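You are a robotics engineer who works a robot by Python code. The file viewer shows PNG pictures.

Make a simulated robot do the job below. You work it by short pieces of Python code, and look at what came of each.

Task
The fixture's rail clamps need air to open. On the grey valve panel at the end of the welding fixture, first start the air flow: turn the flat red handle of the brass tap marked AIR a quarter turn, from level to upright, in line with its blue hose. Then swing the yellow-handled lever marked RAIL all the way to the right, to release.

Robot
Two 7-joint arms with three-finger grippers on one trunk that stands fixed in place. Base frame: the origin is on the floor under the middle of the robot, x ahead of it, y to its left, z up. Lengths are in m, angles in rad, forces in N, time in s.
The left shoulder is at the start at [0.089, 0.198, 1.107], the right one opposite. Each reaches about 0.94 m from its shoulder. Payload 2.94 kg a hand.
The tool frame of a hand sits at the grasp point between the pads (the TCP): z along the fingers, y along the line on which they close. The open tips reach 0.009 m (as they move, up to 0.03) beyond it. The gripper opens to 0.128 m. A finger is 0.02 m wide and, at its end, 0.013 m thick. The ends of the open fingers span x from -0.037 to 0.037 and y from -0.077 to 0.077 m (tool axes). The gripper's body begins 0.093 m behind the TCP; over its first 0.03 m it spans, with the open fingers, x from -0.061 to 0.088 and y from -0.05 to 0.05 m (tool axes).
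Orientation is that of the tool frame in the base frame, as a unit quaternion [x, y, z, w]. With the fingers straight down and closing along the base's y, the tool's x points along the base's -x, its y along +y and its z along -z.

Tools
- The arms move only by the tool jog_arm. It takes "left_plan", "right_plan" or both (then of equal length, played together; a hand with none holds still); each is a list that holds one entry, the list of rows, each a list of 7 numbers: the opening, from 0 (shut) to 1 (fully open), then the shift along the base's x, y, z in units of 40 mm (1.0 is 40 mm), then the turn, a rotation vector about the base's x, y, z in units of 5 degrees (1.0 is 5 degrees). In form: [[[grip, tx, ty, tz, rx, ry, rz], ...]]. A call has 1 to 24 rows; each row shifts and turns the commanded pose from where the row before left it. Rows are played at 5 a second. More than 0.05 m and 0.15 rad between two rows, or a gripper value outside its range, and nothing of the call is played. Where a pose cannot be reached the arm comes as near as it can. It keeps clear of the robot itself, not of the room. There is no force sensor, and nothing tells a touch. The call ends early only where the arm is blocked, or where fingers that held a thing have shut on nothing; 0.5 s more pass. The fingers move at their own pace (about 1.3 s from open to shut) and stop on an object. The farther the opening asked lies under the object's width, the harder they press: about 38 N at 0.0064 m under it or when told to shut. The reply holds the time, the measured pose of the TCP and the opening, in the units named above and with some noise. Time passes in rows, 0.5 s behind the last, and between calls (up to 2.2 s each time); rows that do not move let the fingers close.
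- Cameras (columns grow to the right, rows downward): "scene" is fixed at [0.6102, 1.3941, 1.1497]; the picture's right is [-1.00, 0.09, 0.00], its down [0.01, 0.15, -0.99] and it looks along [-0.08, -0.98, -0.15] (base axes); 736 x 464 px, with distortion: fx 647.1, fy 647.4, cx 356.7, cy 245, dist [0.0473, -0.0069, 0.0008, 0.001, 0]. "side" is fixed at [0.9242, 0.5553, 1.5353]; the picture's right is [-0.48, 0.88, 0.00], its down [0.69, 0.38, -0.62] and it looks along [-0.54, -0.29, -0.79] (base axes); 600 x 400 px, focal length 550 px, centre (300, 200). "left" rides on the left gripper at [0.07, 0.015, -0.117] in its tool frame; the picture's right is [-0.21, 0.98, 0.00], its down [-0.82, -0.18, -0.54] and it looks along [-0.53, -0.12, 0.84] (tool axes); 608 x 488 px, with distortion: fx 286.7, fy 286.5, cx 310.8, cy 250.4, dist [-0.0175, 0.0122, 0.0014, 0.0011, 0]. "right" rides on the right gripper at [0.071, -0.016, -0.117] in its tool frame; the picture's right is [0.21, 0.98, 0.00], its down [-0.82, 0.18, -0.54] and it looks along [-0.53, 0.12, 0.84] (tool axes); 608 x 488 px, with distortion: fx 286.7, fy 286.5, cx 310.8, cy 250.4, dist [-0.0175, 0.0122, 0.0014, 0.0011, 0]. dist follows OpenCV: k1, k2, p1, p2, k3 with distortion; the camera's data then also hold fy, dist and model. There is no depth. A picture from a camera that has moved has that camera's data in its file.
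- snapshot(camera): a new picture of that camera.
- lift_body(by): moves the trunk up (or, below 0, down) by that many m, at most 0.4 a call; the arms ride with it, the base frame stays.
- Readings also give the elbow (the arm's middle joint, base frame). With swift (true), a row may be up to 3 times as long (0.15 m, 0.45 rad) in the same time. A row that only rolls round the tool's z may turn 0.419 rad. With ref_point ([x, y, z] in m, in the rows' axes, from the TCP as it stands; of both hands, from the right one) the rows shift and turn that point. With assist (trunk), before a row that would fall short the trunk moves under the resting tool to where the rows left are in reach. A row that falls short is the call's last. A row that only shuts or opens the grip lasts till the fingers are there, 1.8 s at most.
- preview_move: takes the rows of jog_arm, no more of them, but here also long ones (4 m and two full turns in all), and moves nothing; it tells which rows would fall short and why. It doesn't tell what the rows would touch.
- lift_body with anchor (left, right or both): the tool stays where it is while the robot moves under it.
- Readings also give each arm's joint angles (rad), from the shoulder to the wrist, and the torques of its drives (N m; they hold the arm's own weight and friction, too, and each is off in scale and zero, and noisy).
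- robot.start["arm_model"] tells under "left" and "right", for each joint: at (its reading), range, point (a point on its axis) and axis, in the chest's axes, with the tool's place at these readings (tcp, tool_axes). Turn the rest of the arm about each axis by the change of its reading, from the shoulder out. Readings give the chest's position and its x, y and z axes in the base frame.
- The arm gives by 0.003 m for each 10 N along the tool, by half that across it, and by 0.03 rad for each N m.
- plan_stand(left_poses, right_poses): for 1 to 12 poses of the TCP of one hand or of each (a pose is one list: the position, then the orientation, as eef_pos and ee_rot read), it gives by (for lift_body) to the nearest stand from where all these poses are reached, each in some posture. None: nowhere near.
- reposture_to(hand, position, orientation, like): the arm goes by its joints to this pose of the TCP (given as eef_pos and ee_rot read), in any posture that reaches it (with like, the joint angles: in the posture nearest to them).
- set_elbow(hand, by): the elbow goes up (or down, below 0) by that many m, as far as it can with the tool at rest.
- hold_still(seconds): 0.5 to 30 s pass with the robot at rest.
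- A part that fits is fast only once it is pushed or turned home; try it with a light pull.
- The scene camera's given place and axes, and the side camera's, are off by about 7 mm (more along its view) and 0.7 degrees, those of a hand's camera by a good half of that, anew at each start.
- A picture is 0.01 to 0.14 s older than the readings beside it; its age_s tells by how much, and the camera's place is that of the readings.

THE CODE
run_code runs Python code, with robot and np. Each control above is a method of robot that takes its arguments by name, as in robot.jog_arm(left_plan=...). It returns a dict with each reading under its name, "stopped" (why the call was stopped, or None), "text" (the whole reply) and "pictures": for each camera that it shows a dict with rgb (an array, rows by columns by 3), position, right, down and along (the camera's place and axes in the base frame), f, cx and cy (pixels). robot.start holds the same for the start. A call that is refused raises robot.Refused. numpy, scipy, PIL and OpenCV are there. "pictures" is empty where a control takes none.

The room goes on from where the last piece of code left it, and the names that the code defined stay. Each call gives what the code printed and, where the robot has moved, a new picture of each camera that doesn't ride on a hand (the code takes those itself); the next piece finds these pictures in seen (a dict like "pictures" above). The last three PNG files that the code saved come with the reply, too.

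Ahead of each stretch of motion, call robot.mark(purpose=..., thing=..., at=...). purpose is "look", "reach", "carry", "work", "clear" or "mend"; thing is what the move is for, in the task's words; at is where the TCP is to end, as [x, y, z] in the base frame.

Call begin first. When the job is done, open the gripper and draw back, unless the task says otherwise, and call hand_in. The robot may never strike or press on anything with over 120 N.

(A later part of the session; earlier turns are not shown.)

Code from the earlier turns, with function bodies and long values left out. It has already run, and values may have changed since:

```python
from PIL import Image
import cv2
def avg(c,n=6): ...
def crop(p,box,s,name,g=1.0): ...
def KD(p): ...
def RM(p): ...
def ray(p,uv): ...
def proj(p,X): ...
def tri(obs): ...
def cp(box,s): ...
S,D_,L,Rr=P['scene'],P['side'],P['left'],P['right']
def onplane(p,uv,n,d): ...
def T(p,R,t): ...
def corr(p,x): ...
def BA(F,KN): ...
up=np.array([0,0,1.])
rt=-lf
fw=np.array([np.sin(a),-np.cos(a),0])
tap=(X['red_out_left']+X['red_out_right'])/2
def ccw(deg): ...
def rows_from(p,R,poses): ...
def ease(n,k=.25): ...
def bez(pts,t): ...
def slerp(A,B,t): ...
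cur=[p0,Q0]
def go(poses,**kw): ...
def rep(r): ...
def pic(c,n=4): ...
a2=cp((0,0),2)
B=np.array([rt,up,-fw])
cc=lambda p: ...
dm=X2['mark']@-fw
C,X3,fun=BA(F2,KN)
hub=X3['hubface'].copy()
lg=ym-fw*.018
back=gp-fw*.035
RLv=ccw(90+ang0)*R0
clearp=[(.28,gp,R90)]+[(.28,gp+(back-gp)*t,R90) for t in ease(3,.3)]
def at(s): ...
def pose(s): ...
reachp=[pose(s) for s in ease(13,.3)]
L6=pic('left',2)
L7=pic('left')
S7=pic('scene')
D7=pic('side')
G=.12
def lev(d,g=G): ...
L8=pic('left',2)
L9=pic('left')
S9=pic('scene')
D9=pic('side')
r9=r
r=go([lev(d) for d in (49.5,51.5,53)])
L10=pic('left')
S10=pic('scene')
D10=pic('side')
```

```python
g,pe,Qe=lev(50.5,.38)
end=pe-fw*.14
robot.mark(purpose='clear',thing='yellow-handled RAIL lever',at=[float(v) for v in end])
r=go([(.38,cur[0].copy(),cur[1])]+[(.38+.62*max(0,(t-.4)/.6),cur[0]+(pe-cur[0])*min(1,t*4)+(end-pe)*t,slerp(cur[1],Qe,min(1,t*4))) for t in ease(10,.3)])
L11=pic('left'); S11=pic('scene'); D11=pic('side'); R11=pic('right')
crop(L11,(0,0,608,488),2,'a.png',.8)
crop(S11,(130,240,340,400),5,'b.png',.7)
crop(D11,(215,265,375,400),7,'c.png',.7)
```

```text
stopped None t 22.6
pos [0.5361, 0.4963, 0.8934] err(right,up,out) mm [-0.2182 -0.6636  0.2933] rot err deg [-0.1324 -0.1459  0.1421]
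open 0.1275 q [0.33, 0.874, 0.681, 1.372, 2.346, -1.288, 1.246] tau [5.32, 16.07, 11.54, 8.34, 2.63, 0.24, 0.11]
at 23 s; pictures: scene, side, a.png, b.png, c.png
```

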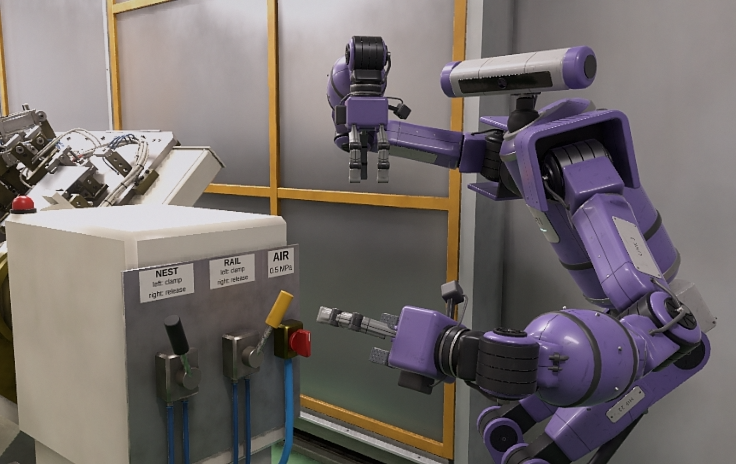

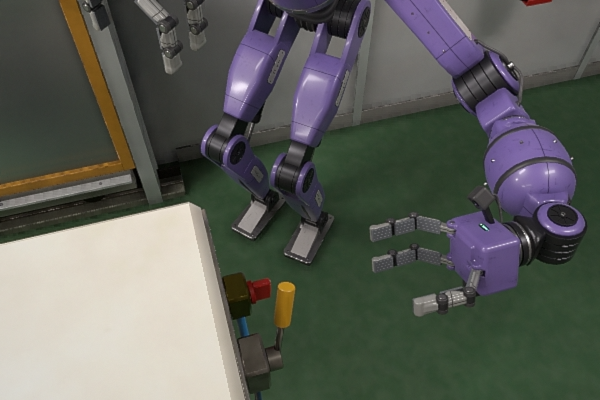

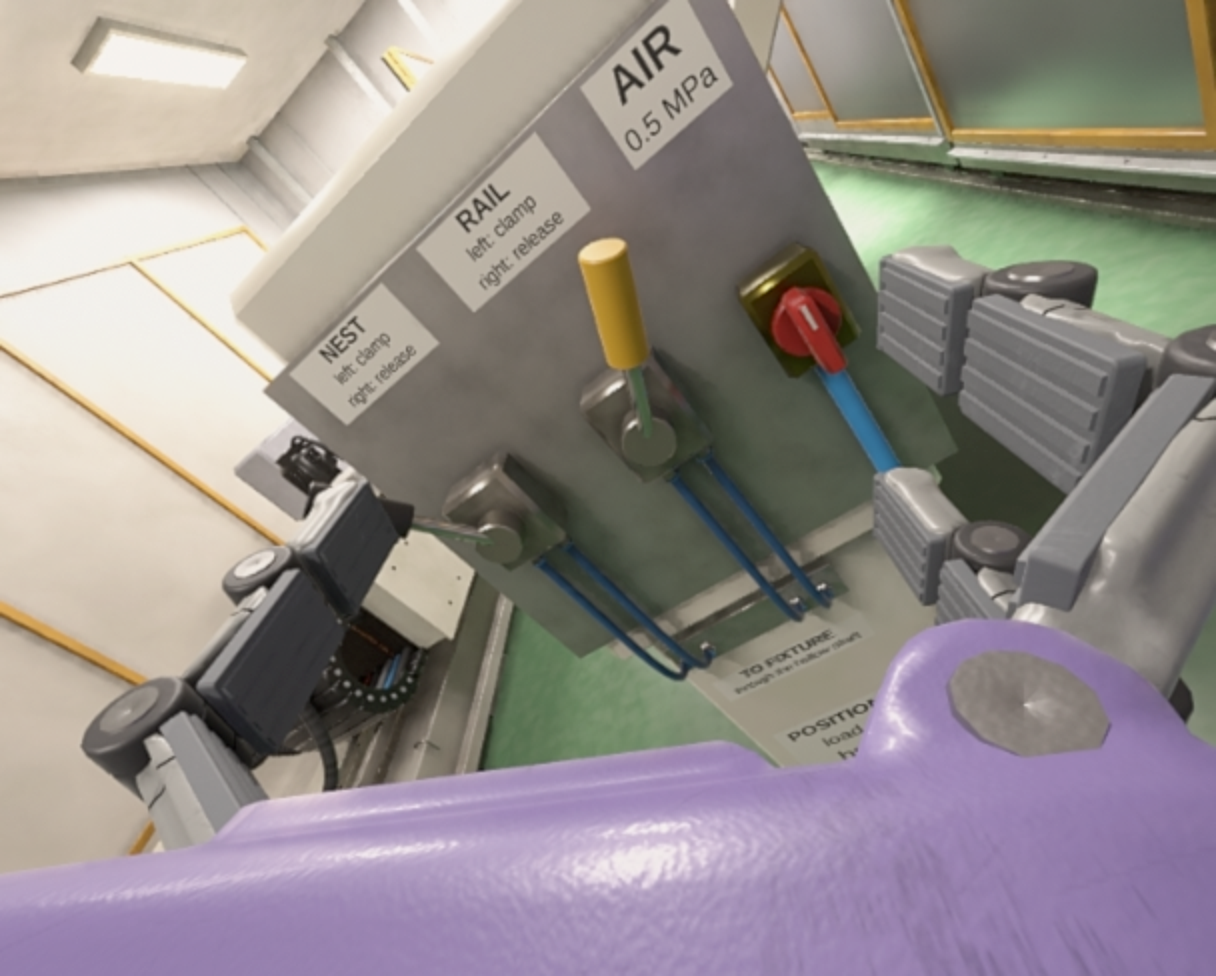

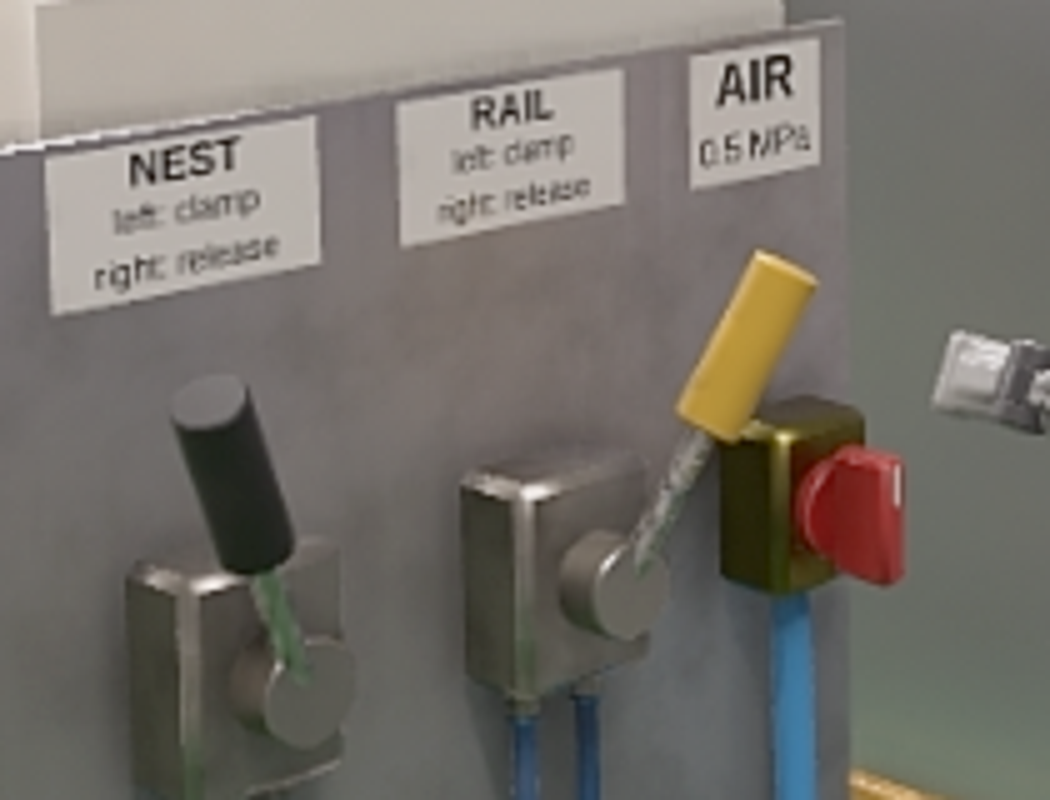

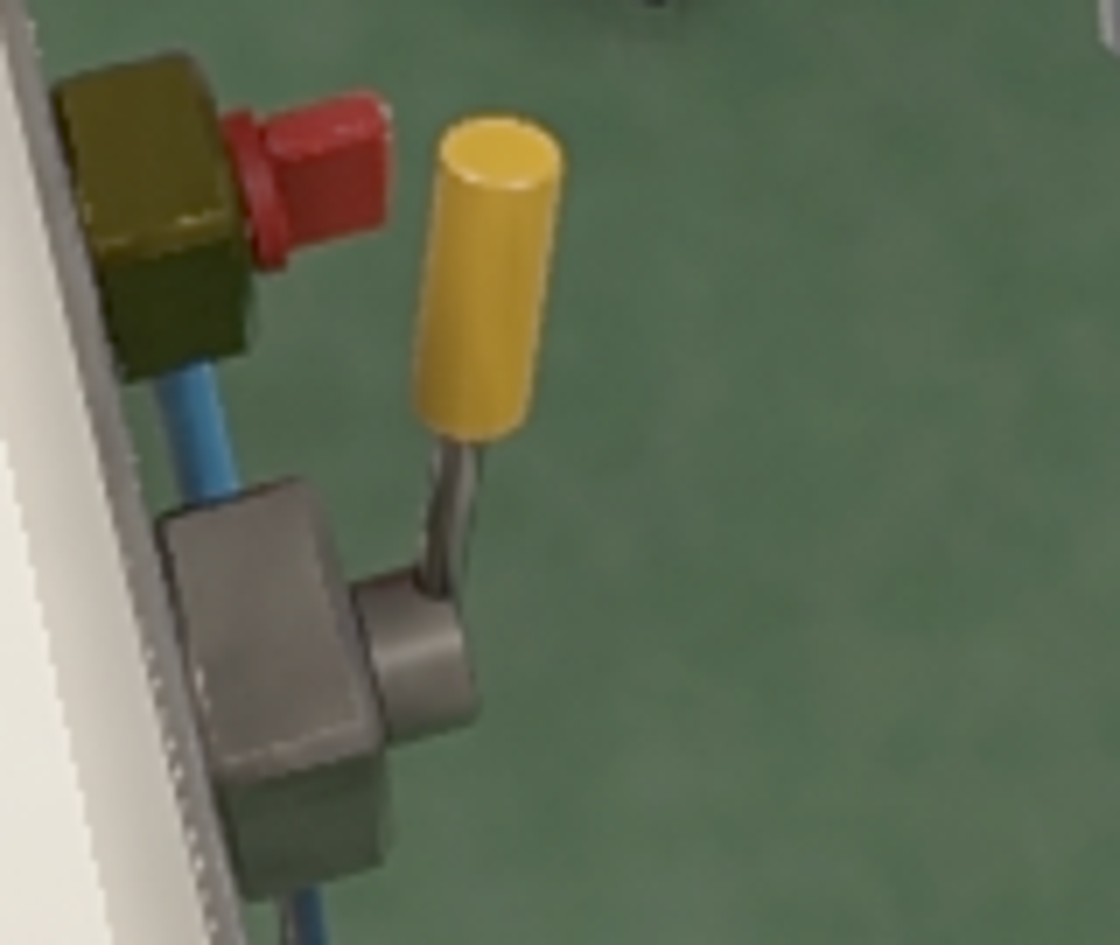

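```python
s5=cp((130,240),5); d7=cp((215,265),7); h15=cp((0,0),1.5)
Y,e=tri([(cc(L11),a2(603,250)),(cc(S11),s5(788,267)),(cc(D11),d7(501,153))]); v=B@(Y-hub)
print('lever deg right of upright',np.degrees(np.arctan2(v[0],v[1])),e)
for p,u1,u2 in [(L11,a2(803,305),a2(836,372)),(L6,h15(452,258),h15(470,345))]:
    A=onplane(cc(p),u1,-fw,dm);Bb=onplane(cc(p),u2,-fw,dm);v=B@(A-Bb);print('tap deg from level',np.degrees(np.arctan2(v[1],v[0])))
Image.fromarray(np.vstack([S['rgb'][90:230,0:240],S11['rgb'][90:230,0:240]])).resize((960,1120),Image.BICUBIC).save('a.png')
```

```text
lever deg right of upright 25.29556908793004 [np.float64(0.0006), np.float64(0.0008), np.float64(0.0005)]
tap deg from level 86.2719404779964
tap deg from level 88.5700733629356
at 23 s; pictures: a.png
```

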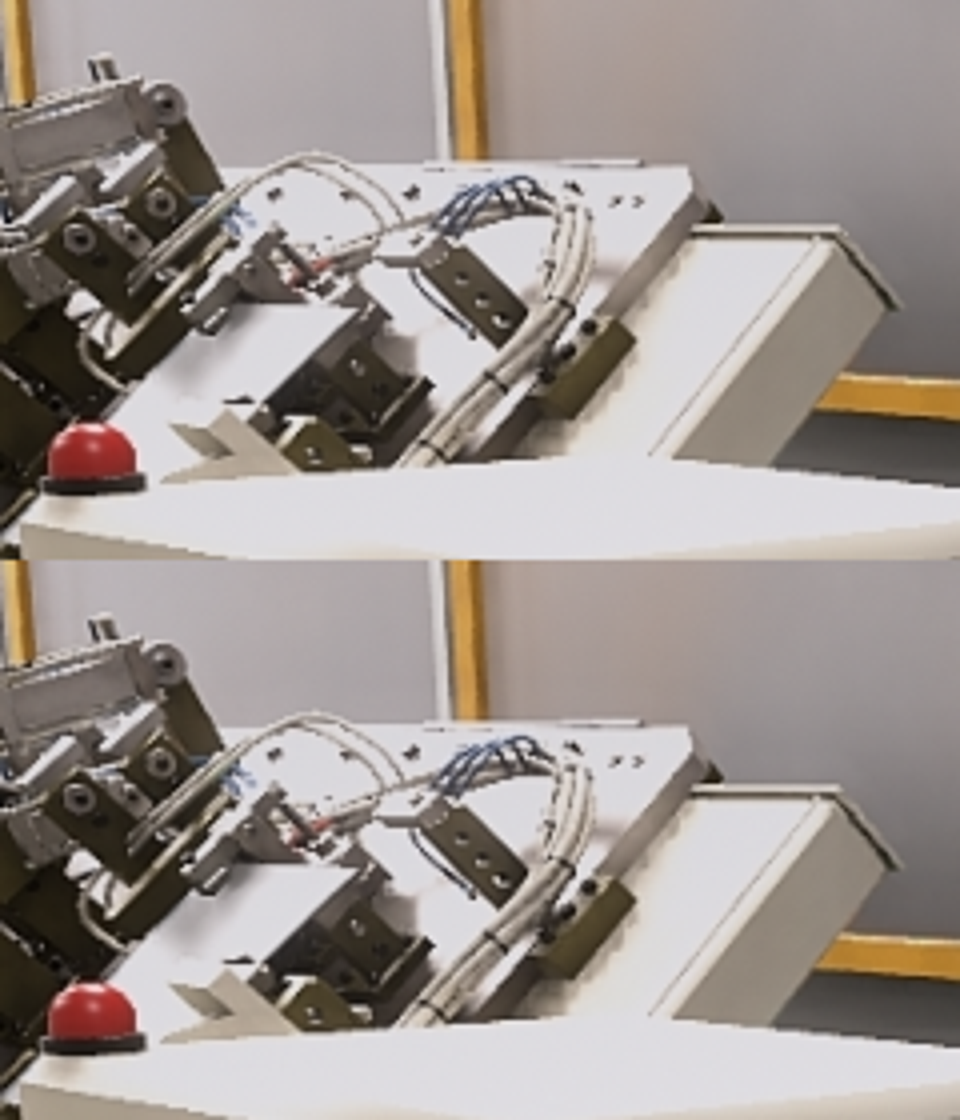

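```python
def rect(p):
    u,v=np.meshgrid(np.linspace(-.02,.02,400),np.linspace(.035,-.035,700))
    W=tap+u.reshape(-1,1)*rt+v.reshape(-1,1)*up+fw*.0005
    m=proj(cc(p),W).reshape(700,400,2).astype(np.float32)
    im=cv2.remap(p['rgb'],m[...,0],m[...,1],cv2.INTER_CUBIC)
    for x in (130,200,270): im[::3,x]=(0,255,255)
    return im
Image.fromarray(np.hstack([rect(L6),rect(L10),rect(L11)])).save('a.png')
```

```text
at 23 s; pictures: a.png
```

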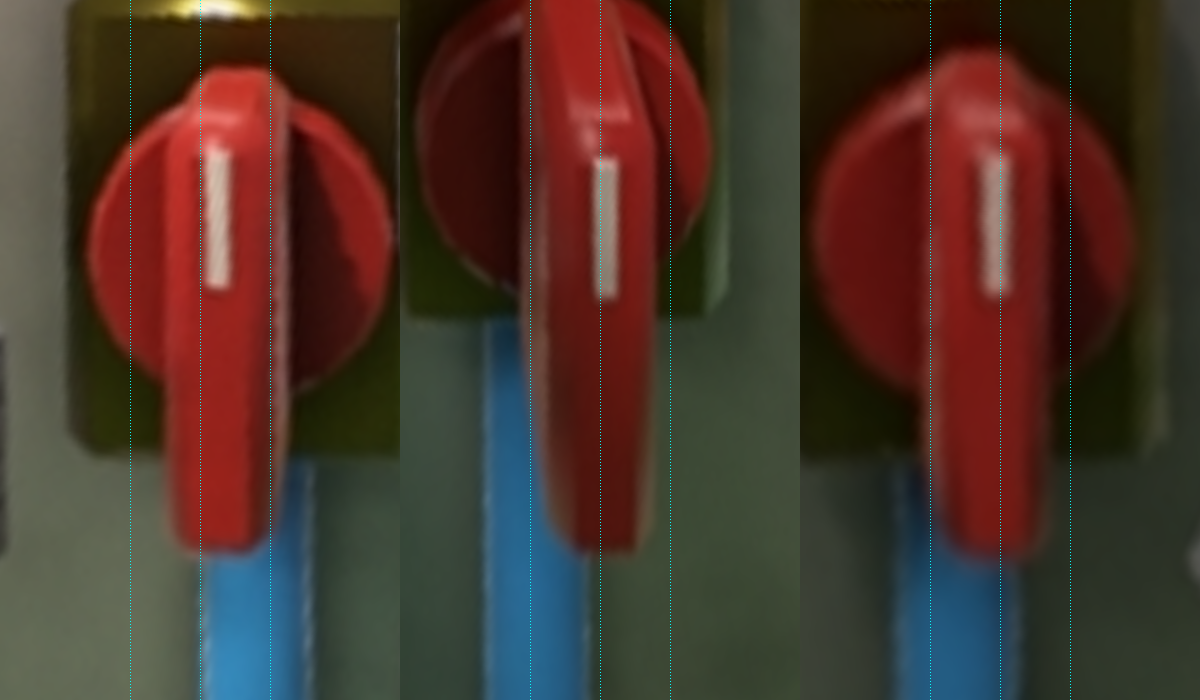

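Request:
hand_in()

```text
Handed in.
```

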